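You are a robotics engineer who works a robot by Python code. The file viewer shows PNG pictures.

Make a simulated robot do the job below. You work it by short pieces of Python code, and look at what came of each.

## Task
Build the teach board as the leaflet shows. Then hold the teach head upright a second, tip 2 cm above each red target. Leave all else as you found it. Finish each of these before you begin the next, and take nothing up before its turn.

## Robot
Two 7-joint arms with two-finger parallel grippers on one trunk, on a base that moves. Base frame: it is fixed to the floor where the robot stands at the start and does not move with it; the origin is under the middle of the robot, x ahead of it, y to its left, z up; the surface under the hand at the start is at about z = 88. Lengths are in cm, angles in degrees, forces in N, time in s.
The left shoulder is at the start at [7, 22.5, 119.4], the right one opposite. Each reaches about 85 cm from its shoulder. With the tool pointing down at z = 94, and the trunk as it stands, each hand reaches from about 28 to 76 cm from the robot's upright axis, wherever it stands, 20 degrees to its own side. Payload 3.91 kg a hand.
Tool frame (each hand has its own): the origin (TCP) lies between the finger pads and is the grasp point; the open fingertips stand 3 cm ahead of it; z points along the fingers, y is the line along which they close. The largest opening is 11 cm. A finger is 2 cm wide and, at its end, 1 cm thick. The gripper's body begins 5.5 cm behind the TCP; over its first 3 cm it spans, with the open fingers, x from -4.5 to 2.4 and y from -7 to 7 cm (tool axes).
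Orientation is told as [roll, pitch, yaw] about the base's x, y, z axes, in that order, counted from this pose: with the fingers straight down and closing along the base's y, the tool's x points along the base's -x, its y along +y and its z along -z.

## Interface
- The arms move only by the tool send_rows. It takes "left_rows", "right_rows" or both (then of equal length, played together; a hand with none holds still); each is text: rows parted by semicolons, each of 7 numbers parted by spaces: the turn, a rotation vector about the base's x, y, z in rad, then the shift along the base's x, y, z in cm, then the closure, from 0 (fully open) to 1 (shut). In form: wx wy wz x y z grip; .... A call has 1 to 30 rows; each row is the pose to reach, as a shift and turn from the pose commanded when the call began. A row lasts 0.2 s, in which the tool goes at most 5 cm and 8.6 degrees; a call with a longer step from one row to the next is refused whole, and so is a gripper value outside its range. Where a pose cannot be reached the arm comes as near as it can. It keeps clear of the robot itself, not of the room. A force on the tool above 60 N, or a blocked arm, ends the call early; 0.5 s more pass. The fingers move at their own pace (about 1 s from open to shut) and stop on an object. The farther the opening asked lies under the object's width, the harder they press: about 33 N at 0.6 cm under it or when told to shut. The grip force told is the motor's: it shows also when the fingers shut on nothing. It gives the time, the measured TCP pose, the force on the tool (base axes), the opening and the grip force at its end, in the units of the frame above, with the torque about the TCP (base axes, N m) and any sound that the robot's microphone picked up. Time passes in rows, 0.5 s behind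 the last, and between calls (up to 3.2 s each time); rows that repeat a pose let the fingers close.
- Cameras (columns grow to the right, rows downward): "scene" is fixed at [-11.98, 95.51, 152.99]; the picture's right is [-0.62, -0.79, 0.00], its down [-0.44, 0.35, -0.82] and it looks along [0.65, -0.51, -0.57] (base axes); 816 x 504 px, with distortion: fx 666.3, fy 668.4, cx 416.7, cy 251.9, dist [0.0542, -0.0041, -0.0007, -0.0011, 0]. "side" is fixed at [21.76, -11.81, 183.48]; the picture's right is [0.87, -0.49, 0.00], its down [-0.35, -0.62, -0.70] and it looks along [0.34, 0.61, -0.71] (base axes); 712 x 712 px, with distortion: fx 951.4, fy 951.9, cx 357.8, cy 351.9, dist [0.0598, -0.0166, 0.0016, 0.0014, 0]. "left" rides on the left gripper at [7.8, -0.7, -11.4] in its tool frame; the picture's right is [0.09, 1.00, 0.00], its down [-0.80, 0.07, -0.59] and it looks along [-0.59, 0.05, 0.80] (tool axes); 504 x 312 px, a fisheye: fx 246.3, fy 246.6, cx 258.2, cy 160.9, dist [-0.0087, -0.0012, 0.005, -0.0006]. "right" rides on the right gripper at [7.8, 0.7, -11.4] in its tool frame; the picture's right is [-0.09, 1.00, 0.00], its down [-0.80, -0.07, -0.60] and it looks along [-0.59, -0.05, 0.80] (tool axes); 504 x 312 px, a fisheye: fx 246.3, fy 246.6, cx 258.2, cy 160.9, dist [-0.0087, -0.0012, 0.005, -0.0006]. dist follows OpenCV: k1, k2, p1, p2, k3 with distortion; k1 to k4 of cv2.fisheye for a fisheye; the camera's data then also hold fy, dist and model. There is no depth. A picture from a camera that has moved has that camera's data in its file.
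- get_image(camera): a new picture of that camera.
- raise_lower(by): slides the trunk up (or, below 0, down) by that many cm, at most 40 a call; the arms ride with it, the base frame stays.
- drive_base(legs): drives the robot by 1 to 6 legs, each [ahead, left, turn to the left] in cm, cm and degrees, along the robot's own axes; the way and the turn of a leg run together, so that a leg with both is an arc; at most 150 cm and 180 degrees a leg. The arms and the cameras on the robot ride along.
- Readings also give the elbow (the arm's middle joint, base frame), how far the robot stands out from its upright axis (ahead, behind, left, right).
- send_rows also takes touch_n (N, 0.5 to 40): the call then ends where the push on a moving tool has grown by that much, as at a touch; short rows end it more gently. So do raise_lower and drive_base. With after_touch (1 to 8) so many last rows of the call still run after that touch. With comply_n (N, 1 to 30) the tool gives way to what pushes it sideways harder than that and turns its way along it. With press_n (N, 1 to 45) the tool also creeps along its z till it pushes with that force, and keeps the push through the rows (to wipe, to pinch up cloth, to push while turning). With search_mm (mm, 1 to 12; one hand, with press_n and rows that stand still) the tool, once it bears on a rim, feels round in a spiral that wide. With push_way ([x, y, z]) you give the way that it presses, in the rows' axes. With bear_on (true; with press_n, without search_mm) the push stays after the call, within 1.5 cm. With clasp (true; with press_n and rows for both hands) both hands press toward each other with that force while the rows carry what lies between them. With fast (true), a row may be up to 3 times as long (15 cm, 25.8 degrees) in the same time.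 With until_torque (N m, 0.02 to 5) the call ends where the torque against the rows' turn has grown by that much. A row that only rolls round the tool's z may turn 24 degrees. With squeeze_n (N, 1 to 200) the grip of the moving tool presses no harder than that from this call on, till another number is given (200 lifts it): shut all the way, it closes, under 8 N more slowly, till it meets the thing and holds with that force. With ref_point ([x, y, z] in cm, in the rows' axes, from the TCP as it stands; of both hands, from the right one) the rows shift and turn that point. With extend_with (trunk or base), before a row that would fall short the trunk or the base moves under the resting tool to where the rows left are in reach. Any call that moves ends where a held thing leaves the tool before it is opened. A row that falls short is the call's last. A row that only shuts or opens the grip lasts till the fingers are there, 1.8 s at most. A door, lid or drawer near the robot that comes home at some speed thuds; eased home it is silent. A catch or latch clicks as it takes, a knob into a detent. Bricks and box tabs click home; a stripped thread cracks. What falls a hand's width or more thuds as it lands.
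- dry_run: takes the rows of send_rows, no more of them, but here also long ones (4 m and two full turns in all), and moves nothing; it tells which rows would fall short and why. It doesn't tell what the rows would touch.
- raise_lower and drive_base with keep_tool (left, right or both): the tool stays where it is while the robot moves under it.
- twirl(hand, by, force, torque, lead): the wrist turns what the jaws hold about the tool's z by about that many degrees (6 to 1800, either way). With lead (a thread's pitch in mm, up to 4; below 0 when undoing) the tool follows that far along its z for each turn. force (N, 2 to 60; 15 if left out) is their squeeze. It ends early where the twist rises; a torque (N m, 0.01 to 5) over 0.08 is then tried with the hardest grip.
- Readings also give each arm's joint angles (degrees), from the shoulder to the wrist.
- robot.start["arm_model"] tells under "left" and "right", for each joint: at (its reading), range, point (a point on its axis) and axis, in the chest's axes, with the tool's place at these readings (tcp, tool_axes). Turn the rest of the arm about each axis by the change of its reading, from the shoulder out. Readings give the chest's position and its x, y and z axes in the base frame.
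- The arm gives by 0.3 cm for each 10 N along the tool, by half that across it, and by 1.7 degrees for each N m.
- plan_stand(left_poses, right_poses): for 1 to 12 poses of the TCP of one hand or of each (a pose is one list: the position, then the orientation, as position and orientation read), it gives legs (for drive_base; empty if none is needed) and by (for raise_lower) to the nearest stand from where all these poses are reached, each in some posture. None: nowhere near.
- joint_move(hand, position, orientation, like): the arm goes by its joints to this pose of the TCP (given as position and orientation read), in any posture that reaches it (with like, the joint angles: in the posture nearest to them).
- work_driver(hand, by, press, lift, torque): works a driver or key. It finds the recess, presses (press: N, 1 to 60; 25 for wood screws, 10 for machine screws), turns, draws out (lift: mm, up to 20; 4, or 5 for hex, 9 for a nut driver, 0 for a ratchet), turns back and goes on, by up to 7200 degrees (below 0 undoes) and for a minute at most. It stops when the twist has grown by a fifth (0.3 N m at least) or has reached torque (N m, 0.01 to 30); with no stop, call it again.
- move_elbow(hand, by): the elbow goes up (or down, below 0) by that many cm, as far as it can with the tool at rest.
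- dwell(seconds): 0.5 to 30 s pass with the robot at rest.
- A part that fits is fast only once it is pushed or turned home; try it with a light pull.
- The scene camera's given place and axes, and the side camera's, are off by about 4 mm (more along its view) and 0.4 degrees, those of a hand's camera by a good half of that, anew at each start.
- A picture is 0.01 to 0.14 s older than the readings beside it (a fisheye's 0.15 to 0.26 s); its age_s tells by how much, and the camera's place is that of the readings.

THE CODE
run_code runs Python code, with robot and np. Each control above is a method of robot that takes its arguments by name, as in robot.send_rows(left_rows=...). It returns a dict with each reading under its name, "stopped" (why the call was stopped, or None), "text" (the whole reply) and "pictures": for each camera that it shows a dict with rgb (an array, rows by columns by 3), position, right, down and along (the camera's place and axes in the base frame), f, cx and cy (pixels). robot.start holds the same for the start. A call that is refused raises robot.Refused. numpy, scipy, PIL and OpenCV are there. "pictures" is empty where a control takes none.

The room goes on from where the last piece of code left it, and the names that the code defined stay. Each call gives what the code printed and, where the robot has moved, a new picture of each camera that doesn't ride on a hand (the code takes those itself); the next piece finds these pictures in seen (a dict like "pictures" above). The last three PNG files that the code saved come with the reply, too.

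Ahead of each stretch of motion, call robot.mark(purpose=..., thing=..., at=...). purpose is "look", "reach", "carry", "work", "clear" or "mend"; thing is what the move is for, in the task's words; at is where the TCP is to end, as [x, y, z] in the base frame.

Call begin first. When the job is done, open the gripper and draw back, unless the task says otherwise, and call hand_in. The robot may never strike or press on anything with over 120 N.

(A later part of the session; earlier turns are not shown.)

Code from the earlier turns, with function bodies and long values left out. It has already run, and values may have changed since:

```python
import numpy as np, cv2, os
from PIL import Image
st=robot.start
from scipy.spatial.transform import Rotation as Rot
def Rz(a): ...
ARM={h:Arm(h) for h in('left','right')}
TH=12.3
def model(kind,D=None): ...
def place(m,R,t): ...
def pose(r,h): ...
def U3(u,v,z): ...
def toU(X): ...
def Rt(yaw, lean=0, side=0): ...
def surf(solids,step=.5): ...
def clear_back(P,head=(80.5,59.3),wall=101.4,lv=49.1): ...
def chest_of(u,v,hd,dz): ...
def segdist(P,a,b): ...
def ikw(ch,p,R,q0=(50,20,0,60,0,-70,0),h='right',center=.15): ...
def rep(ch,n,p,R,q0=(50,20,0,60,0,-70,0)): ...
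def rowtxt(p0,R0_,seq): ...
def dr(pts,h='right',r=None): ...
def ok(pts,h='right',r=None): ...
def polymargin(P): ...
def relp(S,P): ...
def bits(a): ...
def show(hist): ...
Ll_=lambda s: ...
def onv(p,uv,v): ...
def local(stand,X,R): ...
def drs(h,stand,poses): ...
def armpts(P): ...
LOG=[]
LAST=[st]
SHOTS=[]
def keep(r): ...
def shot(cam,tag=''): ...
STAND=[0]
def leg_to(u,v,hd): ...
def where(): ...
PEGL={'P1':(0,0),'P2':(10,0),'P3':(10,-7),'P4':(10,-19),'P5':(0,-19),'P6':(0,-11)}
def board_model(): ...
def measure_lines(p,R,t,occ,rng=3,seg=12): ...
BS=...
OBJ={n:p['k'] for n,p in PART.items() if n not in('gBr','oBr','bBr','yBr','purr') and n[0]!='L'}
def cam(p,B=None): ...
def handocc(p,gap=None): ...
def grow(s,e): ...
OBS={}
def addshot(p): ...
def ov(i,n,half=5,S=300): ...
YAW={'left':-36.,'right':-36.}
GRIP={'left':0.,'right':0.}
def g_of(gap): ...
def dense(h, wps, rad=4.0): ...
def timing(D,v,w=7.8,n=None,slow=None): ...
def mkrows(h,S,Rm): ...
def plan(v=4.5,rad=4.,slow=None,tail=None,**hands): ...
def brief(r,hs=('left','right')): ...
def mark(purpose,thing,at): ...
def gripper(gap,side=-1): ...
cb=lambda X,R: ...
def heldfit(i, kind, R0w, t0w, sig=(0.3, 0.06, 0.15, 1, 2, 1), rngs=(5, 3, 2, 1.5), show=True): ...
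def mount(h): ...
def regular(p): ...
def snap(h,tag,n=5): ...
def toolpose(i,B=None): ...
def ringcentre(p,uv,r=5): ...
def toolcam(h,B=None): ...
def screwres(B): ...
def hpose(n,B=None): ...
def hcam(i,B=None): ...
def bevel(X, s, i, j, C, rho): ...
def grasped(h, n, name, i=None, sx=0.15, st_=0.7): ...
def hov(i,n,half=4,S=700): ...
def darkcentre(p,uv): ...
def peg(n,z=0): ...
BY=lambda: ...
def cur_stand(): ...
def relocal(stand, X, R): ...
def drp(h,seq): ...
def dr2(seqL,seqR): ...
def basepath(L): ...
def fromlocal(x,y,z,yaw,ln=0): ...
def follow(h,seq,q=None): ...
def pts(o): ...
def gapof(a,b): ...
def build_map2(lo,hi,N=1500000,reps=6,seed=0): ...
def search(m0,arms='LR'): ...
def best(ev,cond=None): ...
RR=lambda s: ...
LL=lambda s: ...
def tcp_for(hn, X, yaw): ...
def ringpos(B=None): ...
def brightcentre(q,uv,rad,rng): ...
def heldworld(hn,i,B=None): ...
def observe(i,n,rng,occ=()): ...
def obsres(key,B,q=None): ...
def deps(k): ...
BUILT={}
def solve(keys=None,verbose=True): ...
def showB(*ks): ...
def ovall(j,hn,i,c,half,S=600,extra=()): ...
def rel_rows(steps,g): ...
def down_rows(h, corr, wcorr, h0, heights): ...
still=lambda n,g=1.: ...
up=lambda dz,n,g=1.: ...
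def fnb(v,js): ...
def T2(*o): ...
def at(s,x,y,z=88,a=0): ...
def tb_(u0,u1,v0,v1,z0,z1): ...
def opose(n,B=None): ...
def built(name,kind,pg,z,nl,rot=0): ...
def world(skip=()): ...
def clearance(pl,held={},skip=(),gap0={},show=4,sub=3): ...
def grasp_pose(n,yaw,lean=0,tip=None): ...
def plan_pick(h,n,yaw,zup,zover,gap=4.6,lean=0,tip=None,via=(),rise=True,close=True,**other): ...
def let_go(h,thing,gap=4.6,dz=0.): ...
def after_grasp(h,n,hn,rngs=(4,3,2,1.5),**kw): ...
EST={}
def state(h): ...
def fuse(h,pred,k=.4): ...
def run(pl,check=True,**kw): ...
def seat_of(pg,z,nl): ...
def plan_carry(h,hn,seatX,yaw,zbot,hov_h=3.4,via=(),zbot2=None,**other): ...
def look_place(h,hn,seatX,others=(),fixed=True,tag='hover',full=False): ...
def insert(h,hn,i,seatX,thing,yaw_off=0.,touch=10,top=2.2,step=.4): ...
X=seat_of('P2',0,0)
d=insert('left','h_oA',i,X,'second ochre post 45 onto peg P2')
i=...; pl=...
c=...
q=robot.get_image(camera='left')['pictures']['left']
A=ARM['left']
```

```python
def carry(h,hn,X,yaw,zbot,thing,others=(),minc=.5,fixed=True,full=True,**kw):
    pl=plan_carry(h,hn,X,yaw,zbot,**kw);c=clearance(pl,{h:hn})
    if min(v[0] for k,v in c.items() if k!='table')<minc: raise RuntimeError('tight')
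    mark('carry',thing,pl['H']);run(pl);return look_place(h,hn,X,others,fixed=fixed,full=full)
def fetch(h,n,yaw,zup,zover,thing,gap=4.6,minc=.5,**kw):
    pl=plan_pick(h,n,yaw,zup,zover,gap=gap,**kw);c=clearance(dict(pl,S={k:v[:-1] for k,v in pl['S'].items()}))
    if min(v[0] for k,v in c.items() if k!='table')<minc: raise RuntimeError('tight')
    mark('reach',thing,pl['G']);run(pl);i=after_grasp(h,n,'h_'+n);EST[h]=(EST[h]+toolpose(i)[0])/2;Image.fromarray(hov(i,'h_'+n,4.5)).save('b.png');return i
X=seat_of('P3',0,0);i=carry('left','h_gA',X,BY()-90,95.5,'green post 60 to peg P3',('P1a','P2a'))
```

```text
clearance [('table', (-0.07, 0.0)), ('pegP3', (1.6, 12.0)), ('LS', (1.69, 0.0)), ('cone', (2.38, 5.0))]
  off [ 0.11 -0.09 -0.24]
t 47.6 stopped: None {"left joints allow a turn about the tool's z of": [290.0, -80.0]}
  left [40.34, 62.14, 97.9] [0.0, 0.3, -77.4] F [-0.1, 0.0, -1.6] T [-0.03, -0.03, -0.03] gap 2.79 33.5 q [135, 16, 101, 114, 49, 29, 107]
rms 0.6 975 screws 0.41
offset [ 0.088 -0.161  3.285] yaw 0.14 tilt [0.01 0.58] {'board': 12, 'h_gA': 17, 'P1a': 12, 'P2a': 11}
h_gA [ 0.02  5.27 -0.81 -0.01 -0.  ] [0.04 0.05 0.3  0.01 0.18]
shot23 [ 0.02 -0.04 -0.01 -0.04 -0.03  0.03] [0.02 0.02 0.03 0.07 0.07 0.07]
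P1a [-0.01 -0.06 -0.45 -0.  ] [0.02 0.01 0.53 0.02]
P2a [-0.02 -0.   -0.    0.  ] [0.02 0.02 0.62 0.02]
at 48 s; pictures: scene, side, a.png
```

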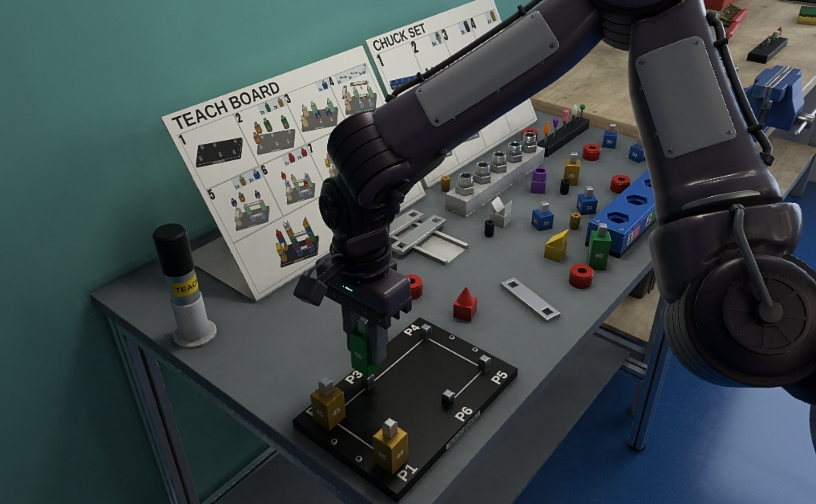

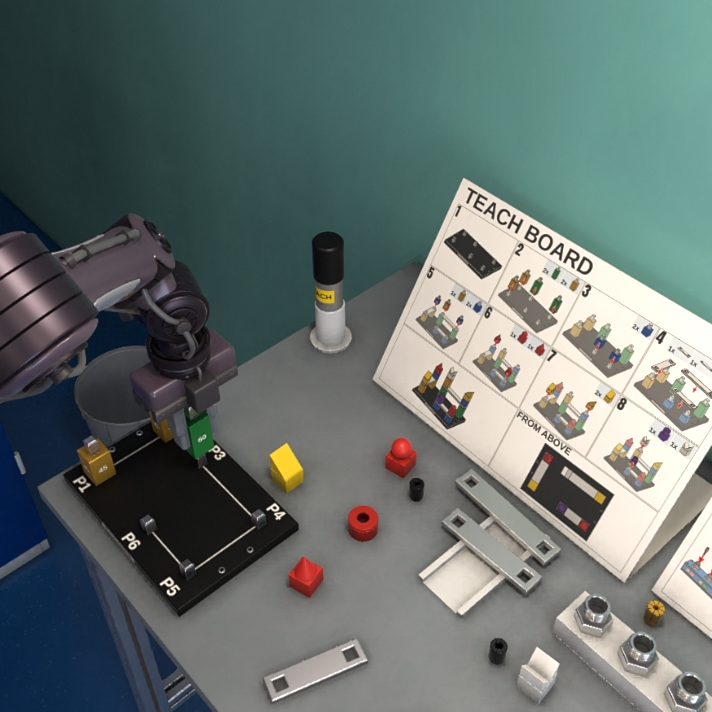

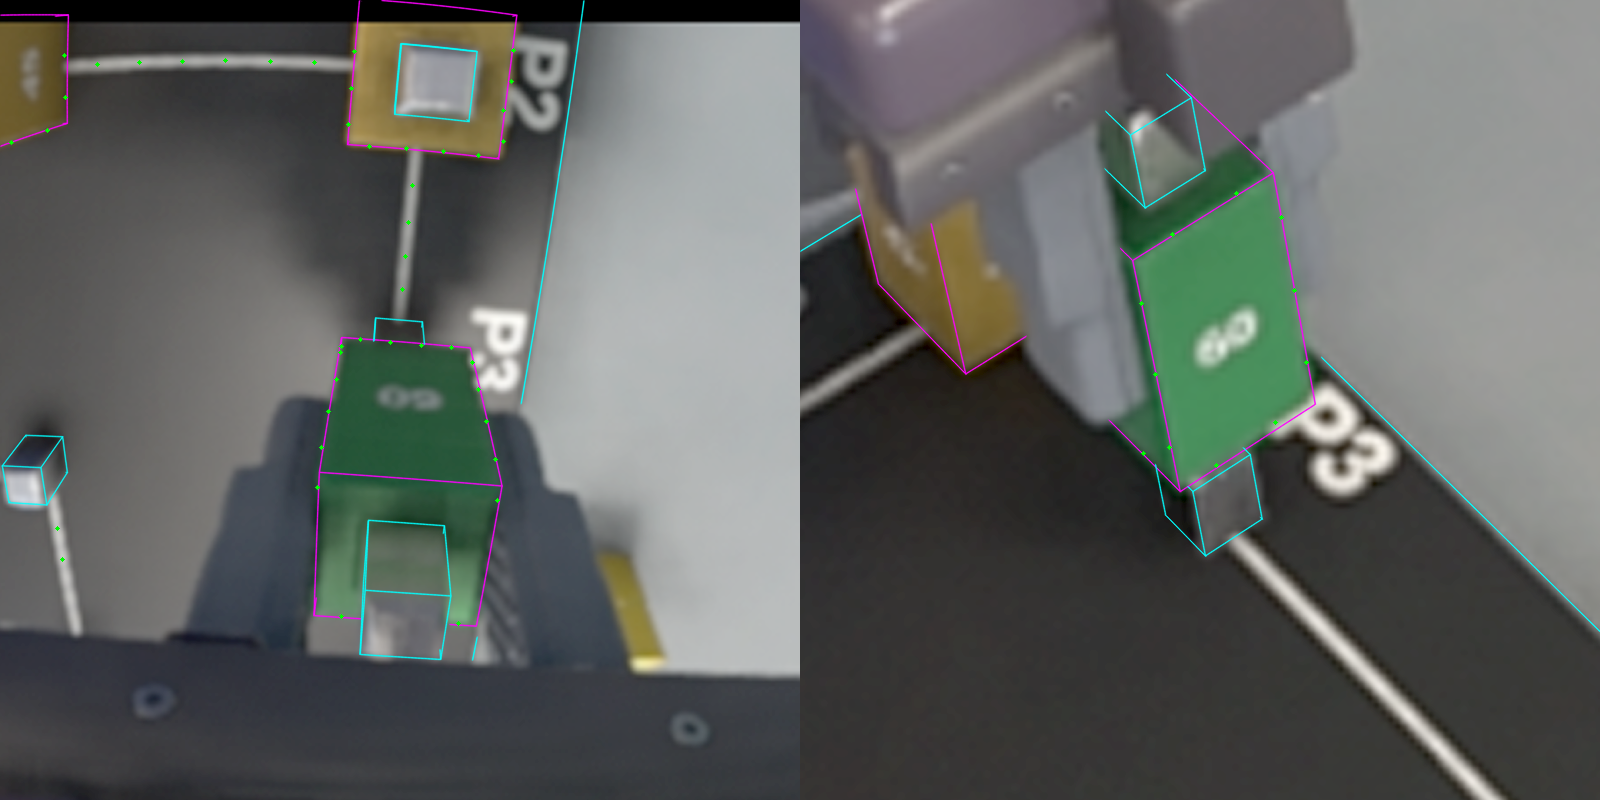

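```python
def insert(h,hn,i,seatX,thing,yaw_off=0.,touch=10,top=2.2,step=.4,gain=.85):
    R,t=heldworld(hn,i);Rb,_=opose('board');corr=seatX-t;h0=-corr[2]
    a=np.degrees(np.arctan2((Rb.T@R)[1,0],(Rb.T@R)[0,0]));a-=90*round(a/90);wz=np.radians(yaw_off-a)
    p0,Rm=toolpose(i);seat=p0+corr
    wc=np.array([0,0,wz]);corr=(corr-np.cross(wc,t-p0))*gain
    hs=[z for z in np.arange(top,h0-.4,.6)][::-1] or [top]
    hs=hs+list(np.arange(top-step,-.75,-step))
    mark('carry',thing,seat)
    r=keep(robot.send_rows(**{h+'_rows':down_rows(h,corr,wc,h0,hs)},touch_n=touch))
    print('t',r['t'],(r['stopped'] or '')[:30],'F',r[h+'_force'],'T',r[h+'_torque'],'gap',r[h+'_finger_gap'],{k:v for k,v in r.items() if k not in st and not k.startswith('stopped') and 'allow' not in k})
    d=np.array(r[h+'_position'])-seat;print('from seat',np.round(d,2));EST[h]=np.r_[seat[:2]+.15*d[:2],seat[2]+(d[2]*.5 if abs(d[2])<.25 else d[2])];return d
d=insert('left','h_gA',i,X,'green post 60 onto peg P3')
if abs(d[2])<.2:
    built('P3a','g','P3',0,0);let_go('left','green post 60 on P3',4.4)
    i=fetch('left','gB',BS['gB'][2]-180,103,103,'second green post 60',gap=4.4,minc=.7)
```

```text
t 50.1 stopped in row 9 (left hand):  F [-1.7, -1.4, 1.7] T [-0.1, 0.06, 0.0] gap 2.79 {}
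from seat [ 0.19  0.06 -0.06]
t 51.2 stopped: None {'left_mean force': [-1.09, -0.63, 1.21], 'right_mean force': [0.07, 0.14, -0.08], "left joints allow a turn about the tool's z of": [290.0, -80.0]}
  left [40.35, 62.32, 94.53] [-0.3, 0.4, -77.5] F [0.1, 0.1, 0.1] T [-0.02, 0.02, 0.01] gap 4.36 0.1 q [132, 20, 104, 113, 47, 25, 107]
clearance [('fixture', (0.47, 18.0)), ('P3a', (0.76, 0.0)), ('ring0', (0.78, 18.0)), ('gB', (0.8, 18.0))]
Traceback (most recent call last):
  File "code64", line 16, in <module>
    i=fetch('left','gB',BS['gB'][2]-180,103,103,'second green post 60',gap=4.4,minc=.7)
  File "code63", line 8, in fetch
    if min(v[0] for k,v in c.items() if k!='table')<minc: raise RuntimeError('tight')
                                                          ^^^^^^^^^^^^^^^^^^^^^^^^^^^
RuntimeError: tight
at 51 s; pictures: scene, side
```

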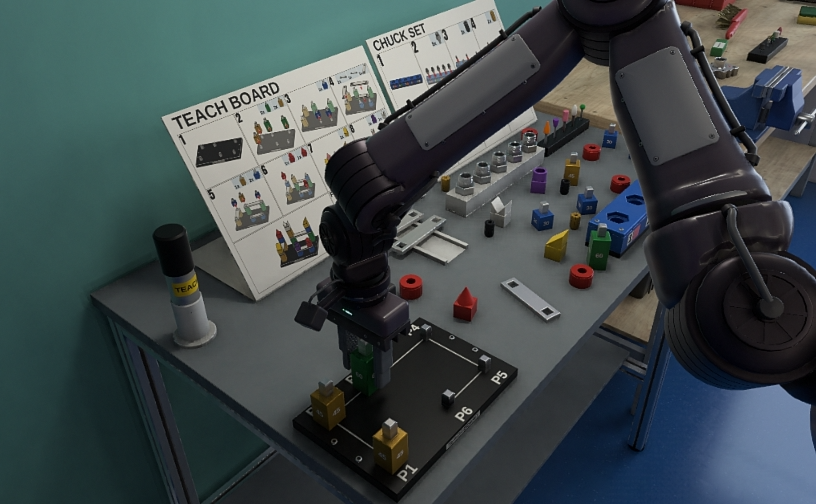

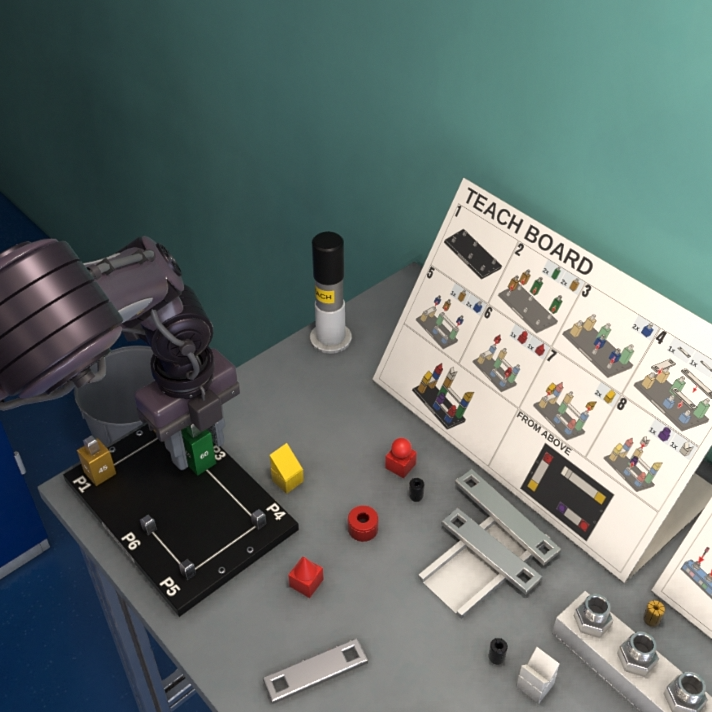

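```python
for yw in(BS['gB'][2]-270,):
    pl=plan_pick('left','gB',yw,103,103,gap=4.4,tip=2.7);print(pl['n']);clearance(dict(pl,S={k:v[:-1] for k,v in pl['S'].items()}),show=6)
    print(robot.dry_run(**pl['rows'])['text'])
    S0=np.array(cur_stand())
    print(drp('left',[(S0,s[:3],Rt(s[3],s[4])) for s in pl['S']['left']]+[(S0,pl['G']+[0,0,9],Rt(yw)),(S0,peg('P4',12),Rt(BY()-180)),(S0,peg('P4',5.7),Rt(BY()-180))]))
```

```text
28
clearance [('P3a', (0.76, 0.0)), ('gB', (0.8, 27.0)), ('fixture', (1.2, 27.0)), ('pegP3', (1.56, 0.0)), ('yB', (1.74, 27.0)), ('ring0', (2.02, 25.3))]
every row is in reach
Traceback (most recent call last):
  File "code65", line 6, in <module>
    print(drp('left',[(S0,s[:3],Rt(s[3],s[4])) for s in pl['S']['left']]+[(S0,pl['G']+[0,0,9],Rt(yw)),(S0,peg('P4',12),Rt(BY()-180)),(S0,peg('P4',5.7),Rt(BY()-180))]))
          ~~~^^^^^^^^^^^^^^^^^^^^^^^^^^^^^^^^^^^^^^^^^^^^^^^^^^^^^^^^^^^^^^^^^^^^^^^^^^^^^^^^^^^^^^^^^^^^^^^^^^^^^^^^^^^^^^^^^^^^^^^^^^^^^^^^^^^^^^^^^^^^^^^^^^^^^^^^^
  File "code36", line 11, in drp
    p0,Rr=pose(LAST[0],h);t=robot.dry_run(**{h+'_rows':rowtxt(p0,Rr,[relocal(s,X,R)+(GRIP[h],) for s,X,R in seq])})['text'];return t[:170]
                            ~~~~~~~~~~~~~^^^^^^^^^^^^^^^^^^^^^^^^^^^^^^^^^^^^^^^^^^^^^^^^^^^^^^^^^^^^^^^^^^^^^^^^^^
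Refused: the rows must be a list of 1 to 30 entries
at 51 s; pictures: scene, side
```

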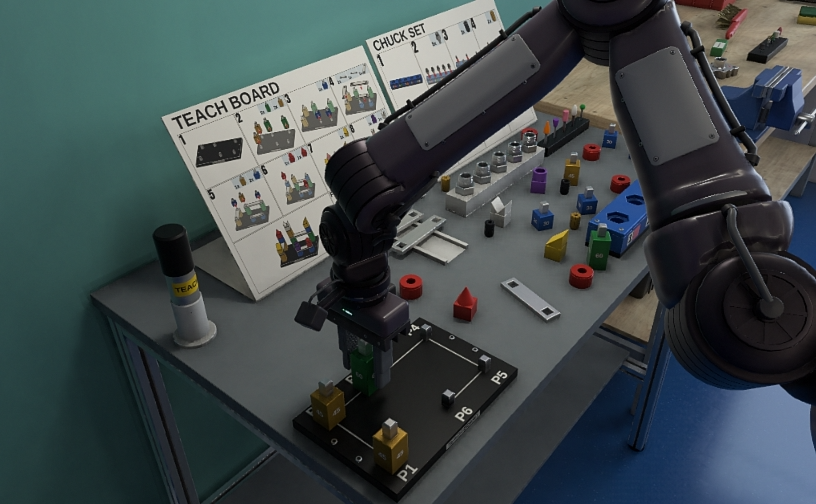

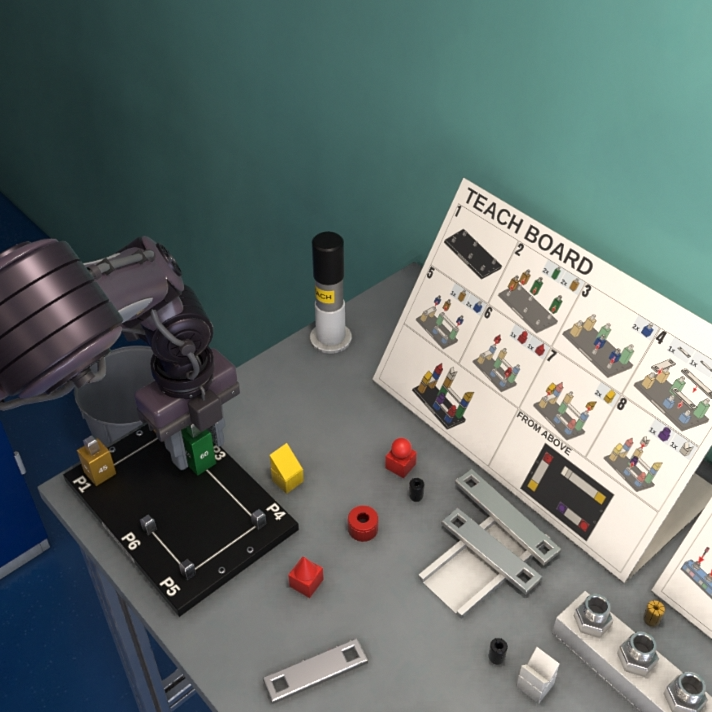

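```python
i=fetch('left','gB',BS['gB'][2]-270,103,103,'second green post 60',gap=4.6,minc=.7,tip=2.6)
if abs(LAST[0]['left_finger_gap']-2.77)<.12:
    X=seat_of('P4',0,0);i=carry('left','h_gB',X,BY()-270,95.5,'second green post 60 to peg P4',('P3a',))
```

```text
clearance [('P3a', (0.76, 0.0)), ('gB', (0.9, 27.0)), ('fixture', (1.14, 26.0)), ('pegP3', (1.56, 0.0))]
  off [0.19 0.05 0.01]
t 57.7 stopped: None {"left joints allow a turn about the tool's z of": [50.0, -140.0]}
  left [40.34, 16.26, 93.54] [0.1, 0.0, 136.4] F [0.7, 0.1, 0.2] T [-0.01, -0.03, -0.01] gap 2.76 33.2 q [115, -18, 132, 78, 61, 30, 39]
h_gB start [-0.07  5.63  0.12  0.    0.  ] y was 0.17 rot 270
h_gB [ 0.04  5.57  0.75 -0.01  0.03] [0.03 0.06 0.28 0.01 0.19]
clearance [('table', (-0.04, 0.0)), ('pegP4', (1.6, 13.0)), ('fixture', (1.66, 0.0)), ('yB', (1.75, 4.3))]
  off [ 0.06  0.01 -0.04]
t 60.8 stopped: None {"left joints allow a turn about the tool's z of": [130.0, -250.0]}
  left [42.87, 50.54, 98.35] [0.1, -0.8, 102.0] F [1.0, 0.7, -0.9] T [0.0, 0.03, 0.01] gap 2.76 33.0 q [118, 1, 102, 109, 68, 23, -47]
rms 0.61 1044 screws 0.38
offset [-0.03  -0.034  3.331] yaw -0.39 tilt [0.16 0.33] {'board': 10, 'rings': 4, 'h_gB': 21, 'P3a': 2}
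h_gB [ 0.14  5.56  1.16 -0.    0.05] [0.03 0.05 0.21 0.01 0.19]
shot26 [-0.04 -0.04 -0.04 -0.02  0.01  0.03] [0.03 0.03 0.03 0.08 0.07 0.07]
P3a [0.01 0.   0.29 0.  ] [0.04 0.04 1.37 0.02]
at 61 s; pictures: scene, side, b.png, a.png
```

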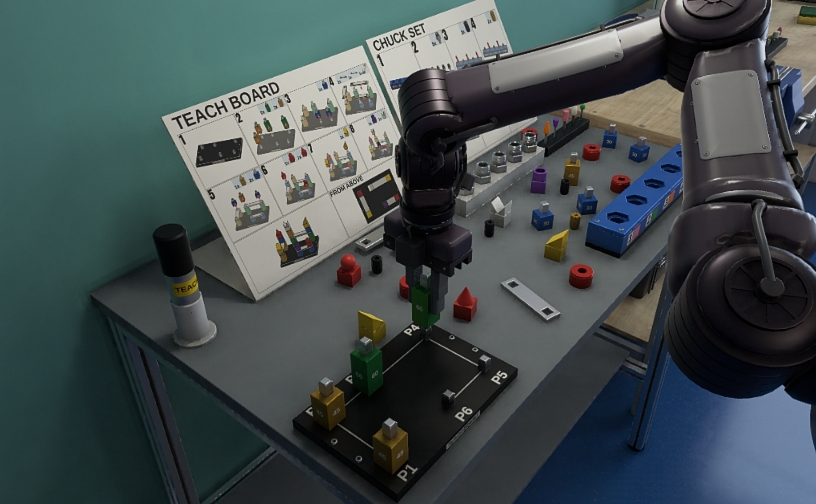

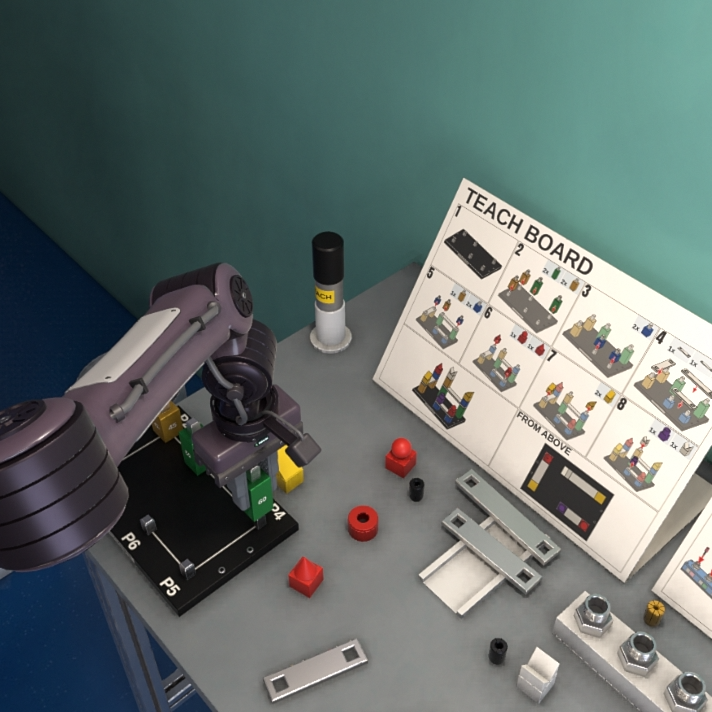

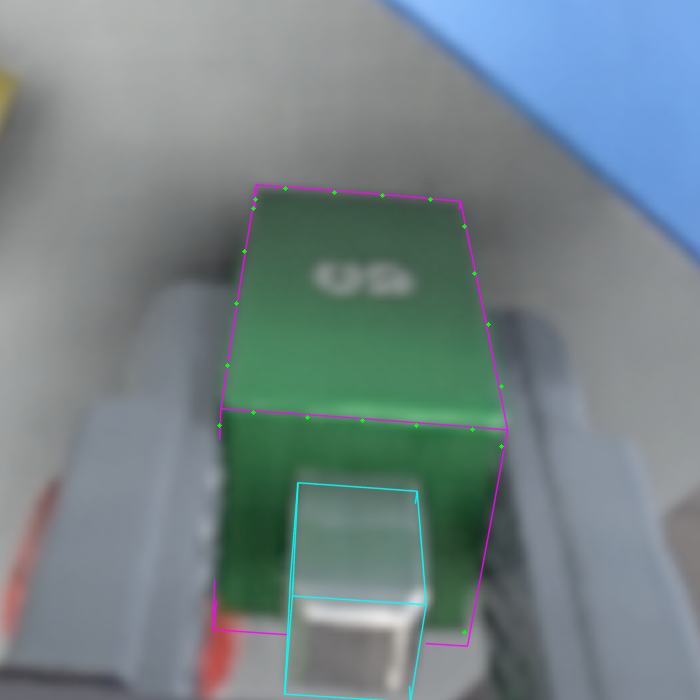

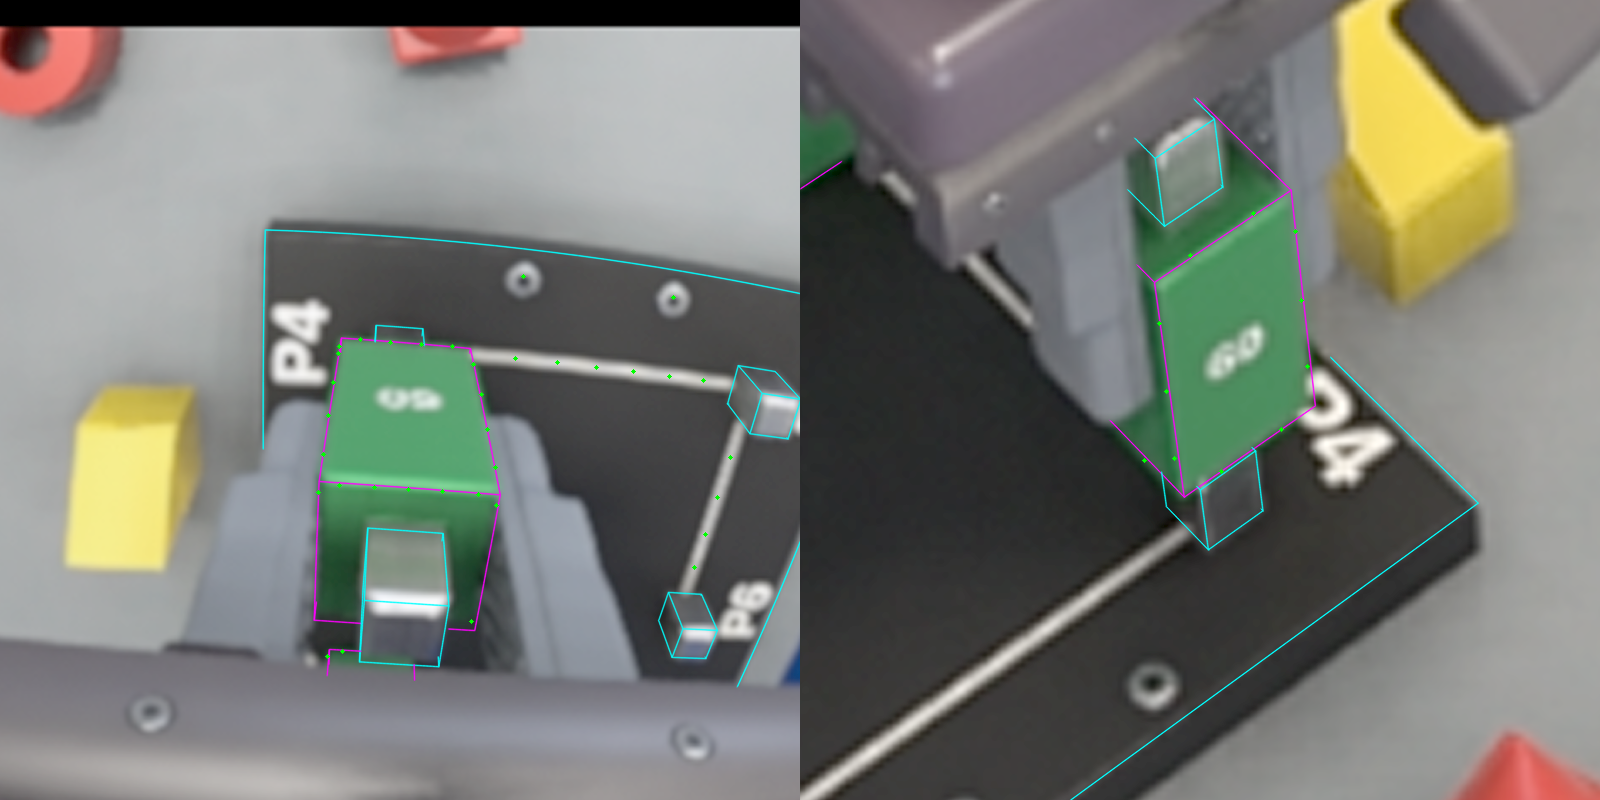

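```python
d=insert('left','h_gB',i,X,'second green post 60 onto peg P4')
if abs(d[2])<.2:
    built('P4a','g','P4',0,0);let_go('left','green post 60 on P4',4.6)
showB('cam_left','cam_right','board','zt','bA','bB','bC','bD','oB')
```

```text
t 63.3 stopped in row 9 (left hand):  F [0.3, -2.2, 0.5] T [-0.12, -0.12, 0.0] gap 2.76 {}
from seat [ 0.15 -0.08  0.02]
t 64.3 stopped: None {'left_mean force': [0.78, -1.5, 0.76], 'right_mean force': [0.08, 0.17, -0.02], "left joints allow a turn about the tool's z of": [130.0, -260.0]}
  left [42.85, 50.76, 95.06] [0.2, -0.6, 102.6] F [-0.4, -0.1, 0.4] T [0.0, 0.0, 0.02] gap 4.55 0.1 q [115, 3, 106, 108, 66, 19, -48]
cam_left [-0.12 -0.04 -0.03 -0.15 -0.09 -0.14] [0.01 0.04 0.04 0.07 0.05 0.05]
cam_right [ 0.1  -0.07  0.39  0.27 -0.06  0.01] [0.01 0.04 0.04 0.1  0.08 0.05]
board [28.94 67.   89.41 12.47] [0.02 0.02 0.05 0.06]
zt [87.92] [0.05]
bA [54.12 14.21 71.88] [0.06 0.04 2.29]
bB [52.63  3.79 56.99] [0.06 0.04 2.08]
bC [ 59.57 -21.37   1.16] [0.11 0.14 5.02]
bD [ 67.69 -22.06  33.62] [0.13 0.15 3.14]
oB [61.79 -2.41 39.13] [0.07 0.05 1.37]
at 64 s; pictures: scene, side
```

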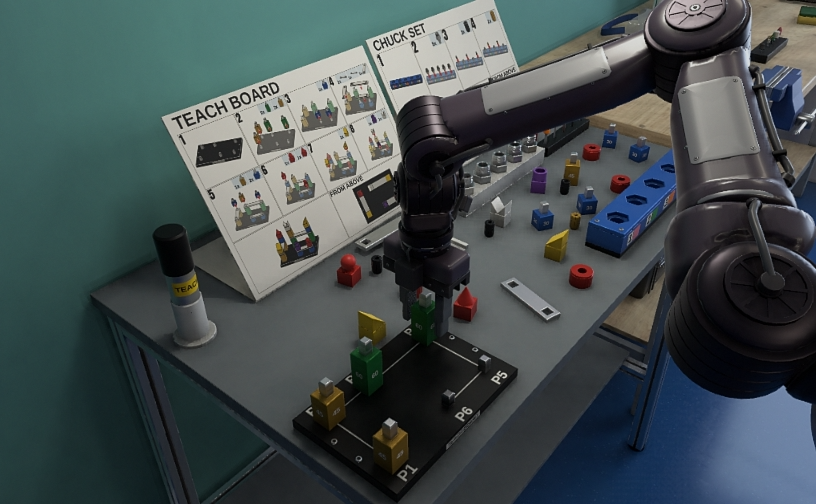

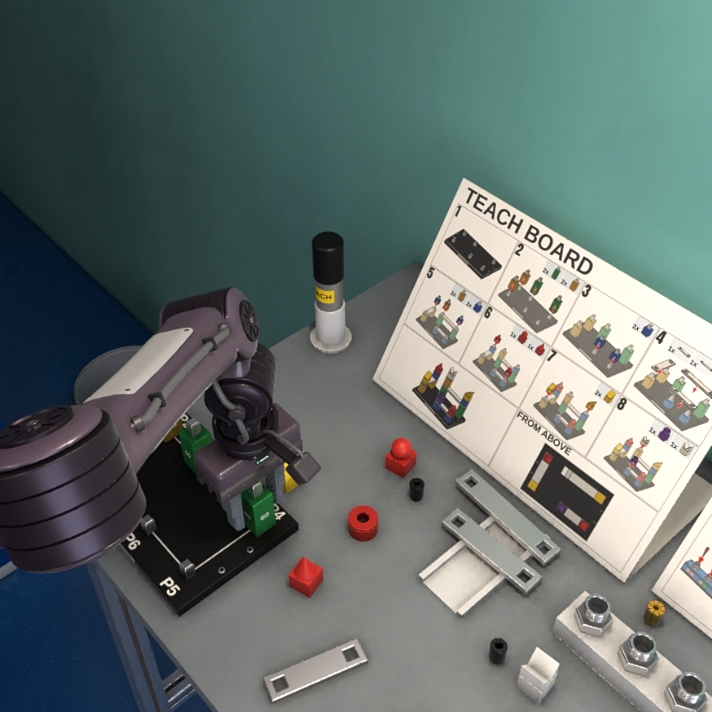

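```python
def drp(h,seq,full=False):
    p0,Rr=pose(LAST[0],h);t=robot.dry_run(**{h+'_rows':rowtxt(p0,Rr,[relocal(s,X,R)+(GRIP[h],) for s,X,R in seq])})['text']
    return t if full else t.replace(' (1 is at the shoulder)','').replace('hand would fall short','')[:110]
def L2W(stand,x,y,z):
    c,Rc=chest_of(*stand);X=c+Rc@np.array([x,y,0.]);X[2]=z;return X
aC,aD=BS['bC'][2],BS['bD'][2]
for N2 in[(16,30,-5,8),(16,30,-5,4),(16,30,-3,8),(15,29,-2,8),(16,28,0,8),(16,28,0,11),(16,32,-6,8)]:
  for ln in(0,-10):
    hd=N2[2]+TH
    seq=[(N2,L2W(N2,50,-20,110),Rt(hd-90)),(N2,L2W(N2,49,-45,104),Rt(hd-150)),(N2,np.r_[BS['bC'][:2],100],Rt(aC-180)),(N2,np.r_[BS['bC'][:2],91.6],Rt(aC-180)),(N2,np.r_[BS['bC'][:2],101],Rt(aC-180)),
      (N2,L2W(N2,47,-44,102),Rt(-175)),(N2,L2W(N2,38,-15,102),Rt(-170)),(N2,peg('P5',10),Rt(BY()-180)),(N2,peg('P5',3.7),Rt(BY()-180)),(N2,peg('P5',11),Rt(BY()-180)),(N2,L2W(N2,40,-18,102),Rt(-190)),(N2,L2W(N2,48,-42,102),Rt(-215)),
      (N2,np.r_[BS['bD'][:2],100],Rt(aD-270,ln)),(N2,np.r_[BS['bD'][:2],91.6],Rt(aD-270,ln)),(N2,np.r_[BS['bD'][:2],101],Rt(aD-270,ln))]
    print(N2,ln,drp('right',seq))
```

```text
(16, 30, -5, 8) 0 right : row 3, 7, 8, 9, 10, 11 (row 3: joint 3, 7 at its end; short by 13.4 cm and 256.0 degrees; another post
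(16, 30, -5, 8) -10 right : row 3, 7, 8, 9, 10, 11 (row 3: joint 3, 7 at its end; short by 13.4 cm and 256.0 degrees; another post
(16, 30, -5, 4) 0 right : row 3, 7, 8, 9, 10, 11 (row 3: joint 3, 7 at its end; short by 13.6 cm and 257.0 degrees; another post
(16, 30, -5, 4) -10 right : row 3, 7, 8, 9, 10, 11 (row 3: joint 3, 7 at its end; short by 13.6 cm and 257.0 degrees; another post
(16, 30, -3, 8) 0 right : row 3, 7, 8, 9, 10, 11 (row 3: joint 3, 7 at its end; short by 15.1 cm and 255.0 degrees; another post
(16, 30, -3, 8) -10 right : row 3, 7, 8, 9, 10, 11 (row 3: joint 3, 7 at its end; short by 15.1 cm and 255.0 degrees; another post
(15, 29, -2, 8) 0 right : row 3, 8, 11, 12, 13, 14, 15 (row 3: joint 3, 7 at its end; short by 14.9 cm and 253.0 degrees; anothe
(15, 29, -2, 8) -10 right : row 3, 8, 11, 12, 13, 14, 15 (row 3: joint 3, 7 at its end; short by 14.9 cm and 253.0 degrees; anothe
(16, 28, 0, 8) 0 right : row 3, 5, 6 (row 3: joint 3, 7 at its end; short by 16.4 cm and 251.0 degrees; another posture of the 
(16, 28, 0, 8) -10 right : row 3, 5, 6 (row 3: joint 3, 7 at its end; short by 16.4 cm and 251.0 degrees; another posture of the 
(16, 28, 0, 11) 0 right : row 3 (row 3: joint 3, 7 at its end; short by 16.4 cm and 250.0 degrees; another posture of the arm re
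(16, 28, 0, 11) -10 right : row 3 (row 3: joint 3, 7 at its end; short by 16.4 cm and 250.0 degrees; another posture of the arm re
(16, 32, -6, 8) 0 right : row 3, 7, 8, 9, 10, 11 (row 3: joint 3, 7 at its end; short by 14.1 cm and 257.0 degrees; another post
(16, 32, -6, 8) -10 right : row 3, 7, 8, 9, 10, 11 (row 3: joint 3, 7 at its end; short by 14.1 cm and 257.0 degrees; another post
at 64 s; pictures: scene, side
```

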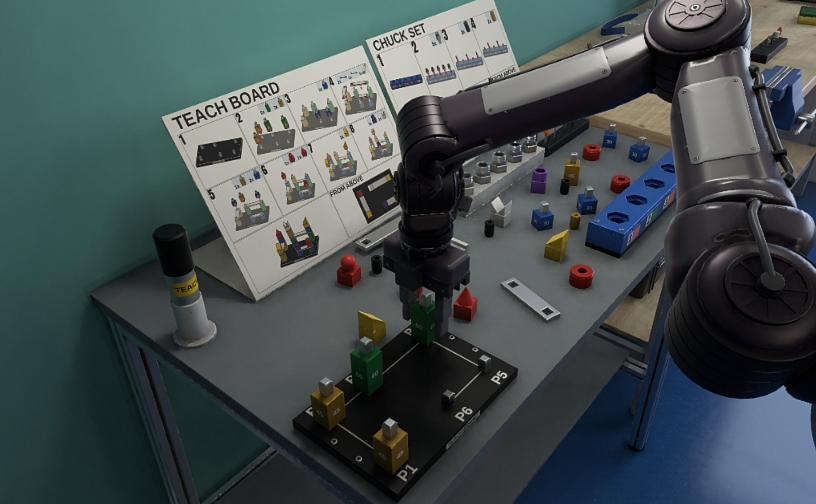

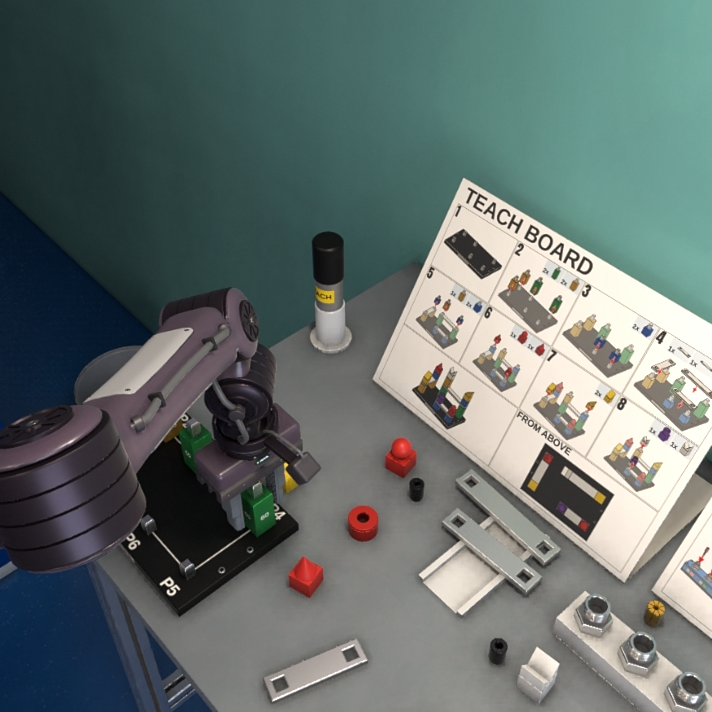

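```python
def rowtxt(p0,R0_,seq):
    out=[];prev=np.zeros(3)
    for p,R,g in seq:
        w=Rot.from_matrix(R@R0_.T).as_rotvec();a=np.linalg.norm(w);d=p-p0
        if a>1e-6:w=min((w*(1+2*np.pi*k/a) for k in(-1,0,1)),key=lambda c:np.linalg.norm(c-prev))
        prev=w;out.append('%.5f %.5f %.5f %.3f %.3f %.3f %.4f'%(*w,*d,g))
    return '; '.join(out)
def seqN2(N2,ln):
    hd=N2[2]+TH
    return [(N2,L2W(N2,50,-20,110),Rt(hd-90)),(N2,L2W(N2,49,-45,104),Rt(hd-150)),(N2,np.r_[BS['bC'][:2],100],Rt(aC-180)),(N2,np.r_[BS['bC'][:2],91.6],Rt(aC-180)),(N2,np.r_[BS['bC'][:2],101],Rt(aC-180)),
      (N2,L2W(N2,47,-44,102),Rt(-175)),(N2,L2W(N2,38,-15,102),Rt(-170)),(N2,peg('P5',10),Rt(BY()-180)),(N2,peg('P5',3.7),Rt(BY()-180)),(N2,peg('P5',11),Rt(BY()-180)),(N2,L2W(N2,40,-18,102),Rt(-190)),(N2,L2W(N2,48,-42,102),Rt(-215)),
      (N2,np.r_[BS['bD'][:2],100],Rt(aD-270,ln)),(N2,np.r_[BS['bD'][:2],91.6],Rt(aD-270,ln)),(N2,np.r_[BS['bD'][:2],101],Rt(aD-270,ln))]
for N2 in[(16,30,-5,8),(16,30,-5,4),(16,30,-3,8),(15,29,-2,8),(16,28,0,8),(16,28,0,11),(16,32,-6,8),(15,28,-2,6)]:
  for ln in(0,-10):print(N2,ln,drp('right',seqN2(N2,ln)))
```

```text
(16, 30, -5, 8) 0 every row is in reach
(16, 30, -5, 8) -10 every row is in reach
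(16, 30, -5, 4) 0 right : row 5 (row 5: joint 3, 5 at its end; short by 0.4 cm and 0.0 degrees; another posture of the arm reach
(16, 30, -5, 4) -10 right : row 5 (row 5: joint 3, 5 at its end; short by 0.4 cm and 0.0 degrees; another posture of the arm reach
(16, 30, -3, 8) 0 every row is in reach
(16, 30, -3, 8) -10 every row is in reach
(15, 29, -2, 8) 0 every row is in reach
(15, 29, -2, 8) -10 every row is in reach
(16, 28, 0, 8) 0 right : row 3, 5, 6 (row 3: joint 3, 5 at its end; short by 3.7 cm and 7.0 degrees; another posture of the arm
(16, 28, 0, 8) -10 right : row 3, 5, 6 (row 3: joint 3, 5 at its end; short by 3.7 cm and 7.0 degrees; another posture of the arm
(16, 28, 0, 11) 0 every row is in reach
(16, 28, 0, 11) -10 every row is in reach
(16, 32, -6, 8) 0 every row is in reach
(16, 32, -6, 8) -10 every row is in reach
(15, 28, -2, 6) 0 right : row 5 (row 5: joint 3, 5 at its end; short by 0.9 cm and 0.0 degrees; another posture of the arm reach
(15, 28, -2, 6) -10 right : row 5 (row 5: joint 3, 5 at its end; short by 0.9 cm and 0.0 degrees; another posture of the arm reach
at 64 s; pictures: scene, side
```

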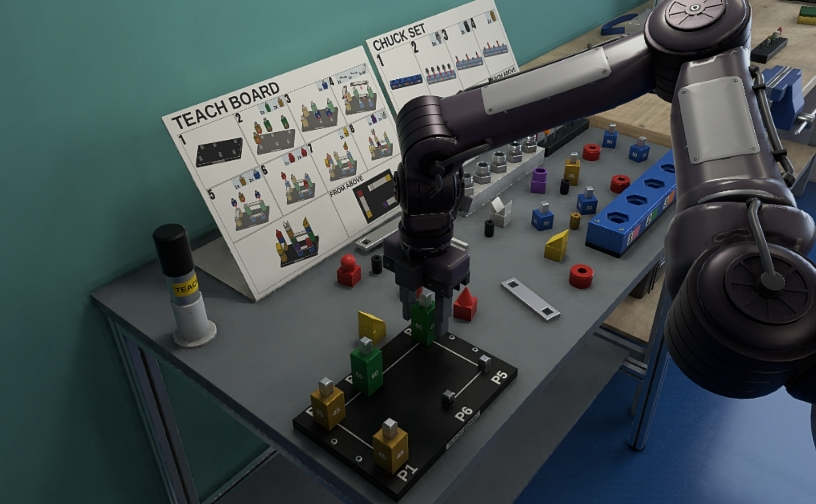

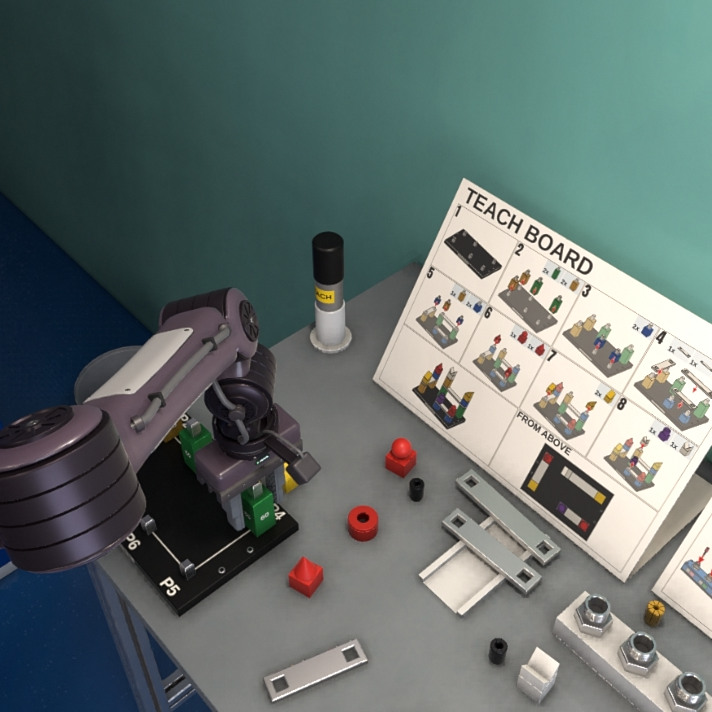

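```python
b0=BY()
JOBS=[('LS',-185.1,91.1,'P5-P6',3,0,b0-270,3.0),('LM',-255.7,91.9,'P1-P2',4.5,0,b0-180,3),('LL',-260.2,91.9,'P3-P4',6,0,b0-270,3),
('oB',-230.9,92.5,'P3',6,1,b0-270,4.5),('bA',-198.1,91.7,'P2',4.5,1,b0-180,3.7),('bB',-213,91.7,'P4',6,1,b0-180,3.7),('cone',-151.2,91.5,'P2',7.5,1,b0-180,3.5),('ball',-153,91.5,'P5',3,1,b0-180,3.5),
('yA',-76.3,91.6,'P1',4.5,1,b0-180,3.6),('yB',-159.5,91.6,'P4',9,1,b0-90,3.6),('pur',-139.5,91.5,'P6',3,1,b0-180,3.5),('V',-250.6,91.6,'P3',10.5,1,b0-180,3.6)]
def testjobs(N,jobs):
    out=[]
    for n,yw,zg,pg,z,nl,py,dz in jobs:
        Xs=seat_of(pg,z,nl)+[0,0,dz];P=BS[n][:2];mid=L2W(N,48,-20,107)
        seq=[(N,mid,Rt(N[2]+TH-100)),(N,mid,Rt(yw)),(N,np.r_[P,100.5],Rt(yw)),(N,np.r_[P,zg],Rt(yw)),(N,np.r_[P,101],Rt(yw)),(N,mid,Rt((yw+py)/2)),(N,Xs+[0,0,7],Rt(py)),(N,Xs,Rt(py))]
        t=drp('right',seq)
        if 'every' not in t:out.append(n+t[7:75])
    return out
for N in[(11,45,2,8),(10,47,-1,8),(11,46,0,8),(11,47,-2,8),(11,46,0,6)]:print(N,testjobs(N,JOBS))
```

```text
(11, 45, 2, 8) ['bB row 3, 5, 6 (row 3: joint 3, 5 at its end; short by 5.7 cm and 0.0 ']
(10, 47, -1, 8) []
(11, 46, 0, 8) []
(11, 47, -2, 8) []
(11, 46, 0, 6) ['bB row 3, 5, 6 (row 3: joint 3, 5 at its end; short by 5.1 cm and 0.0 ']
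at 64 s; pictures: scene, side
```

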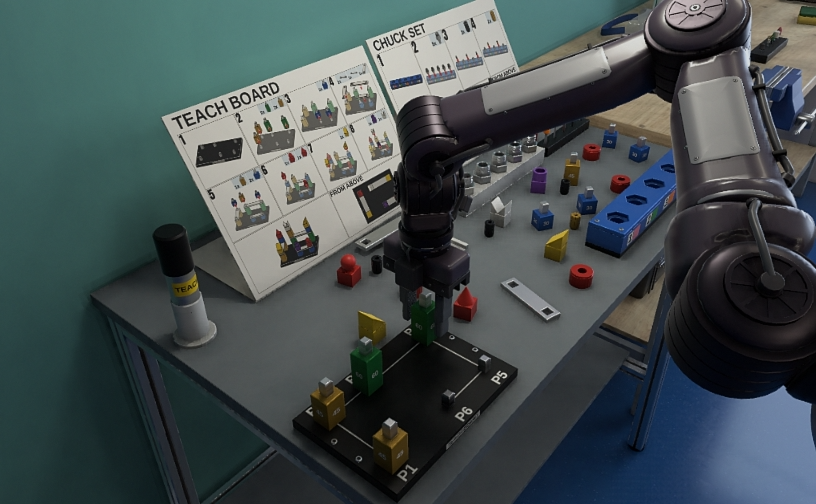

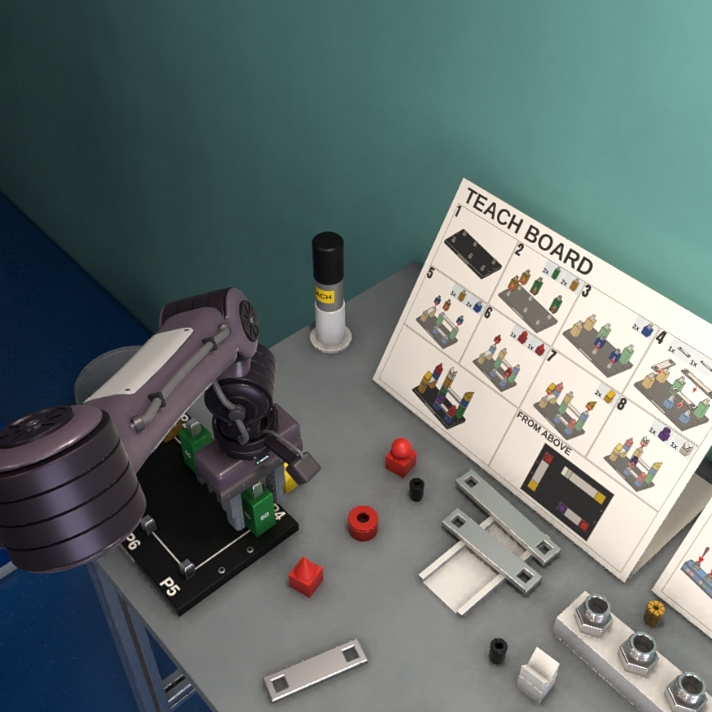

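```python
N2=(15.4,30,-4,9);L=leg_to(*N2[:3]);print(L,basepath([L]))
mark('clear','green post 60 on P4',np.array(LAST[0]['left_position'])+[0,0,9])
r=keep(robot.raise_lower(by=9));brief(r)
def drive(N,purpose,thing,h):
    L=leg_to(*N[:3]);X,_=relocal(cur_stand(),np.array(LAST[0][h+'_position']),np.eye(3));c0,R0c=chest_of(*cur_stand());c1,R1c=chest_of(*N[:3],cur_stand()[3])
    mark(purpose,thing,c1+R1c@R0c.T@(np.array(LAST[0][h+'_position'])-c0));h0=LAST[0]['robot x, y, heading'][2]
    r=keep(robot.drive_base(legs=[L]));STAND[0]+=1;EST.clear()
    for k in YAW:YAW[k]+=r['robot x, y, heading'][2]-h0
    brief(r);print(where())
    if r['stopped']:raise RuntimeError(r['stopped'])
if r['stopped'] is None and r['left_position'][2]>103:
    drive(N2,'reach','blue post 30 at the far right','right');print(YAW)
    iR2=snap('right','N2');Image.fromarray(cv2.resize(SHOTS[iR2]['rgb'],None,fx=3,fy=3,interpolation=cv2.INTER_CUBIC)).save('a.png')
```

```text
[31.12, 0.6, 60.2] leg clearance 9.1, max u 15.4
t 66.0 stopped: None {}
  left [42.88, 50.71, 103.89] [0.3, -0.6, 102.5] F [0.7, 0.0, -0.3] T [0.0, 0.0, 0.0] gap 4.55 0.1 q [115, 3, 106, 108, 66, 19, -48]
  right [8.81, 8.4, 124.5] [-0.1, 0.2, -51.7] F [-0.1, 0.3, -0.1] T [-0.02, 0.02, -0.06] gap 11.01 0.1 q [157, 1, -132, 97, -40, 62, -172]
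t 69.5 stopped: None {}
  left [32.02, 90.67, 103.97] [0.3, -0.7, 163.4] F [1.1, 0.9, -0.3] T [0.02, -0.02, 0.02] gap 4.55 0.1 q [115, 3, 106, 108, 66, 19, -48]
  right [52.43, 40.27, 124.5] [-0.1, 0.2, 9.1] F [0.2, -0.3, -0.7] T [0.01, 0.0, 0.01] gap 11.01 0.1 q [157, 1, -132, 97, -40, 62, -172]
(array([15.3, 30.3]), -3.1)
{'left': np.float64(-196.42442995880052), 'right': np.float64(9.400174533013796)}
at 69 s; pictures: scene, side, a.png
```

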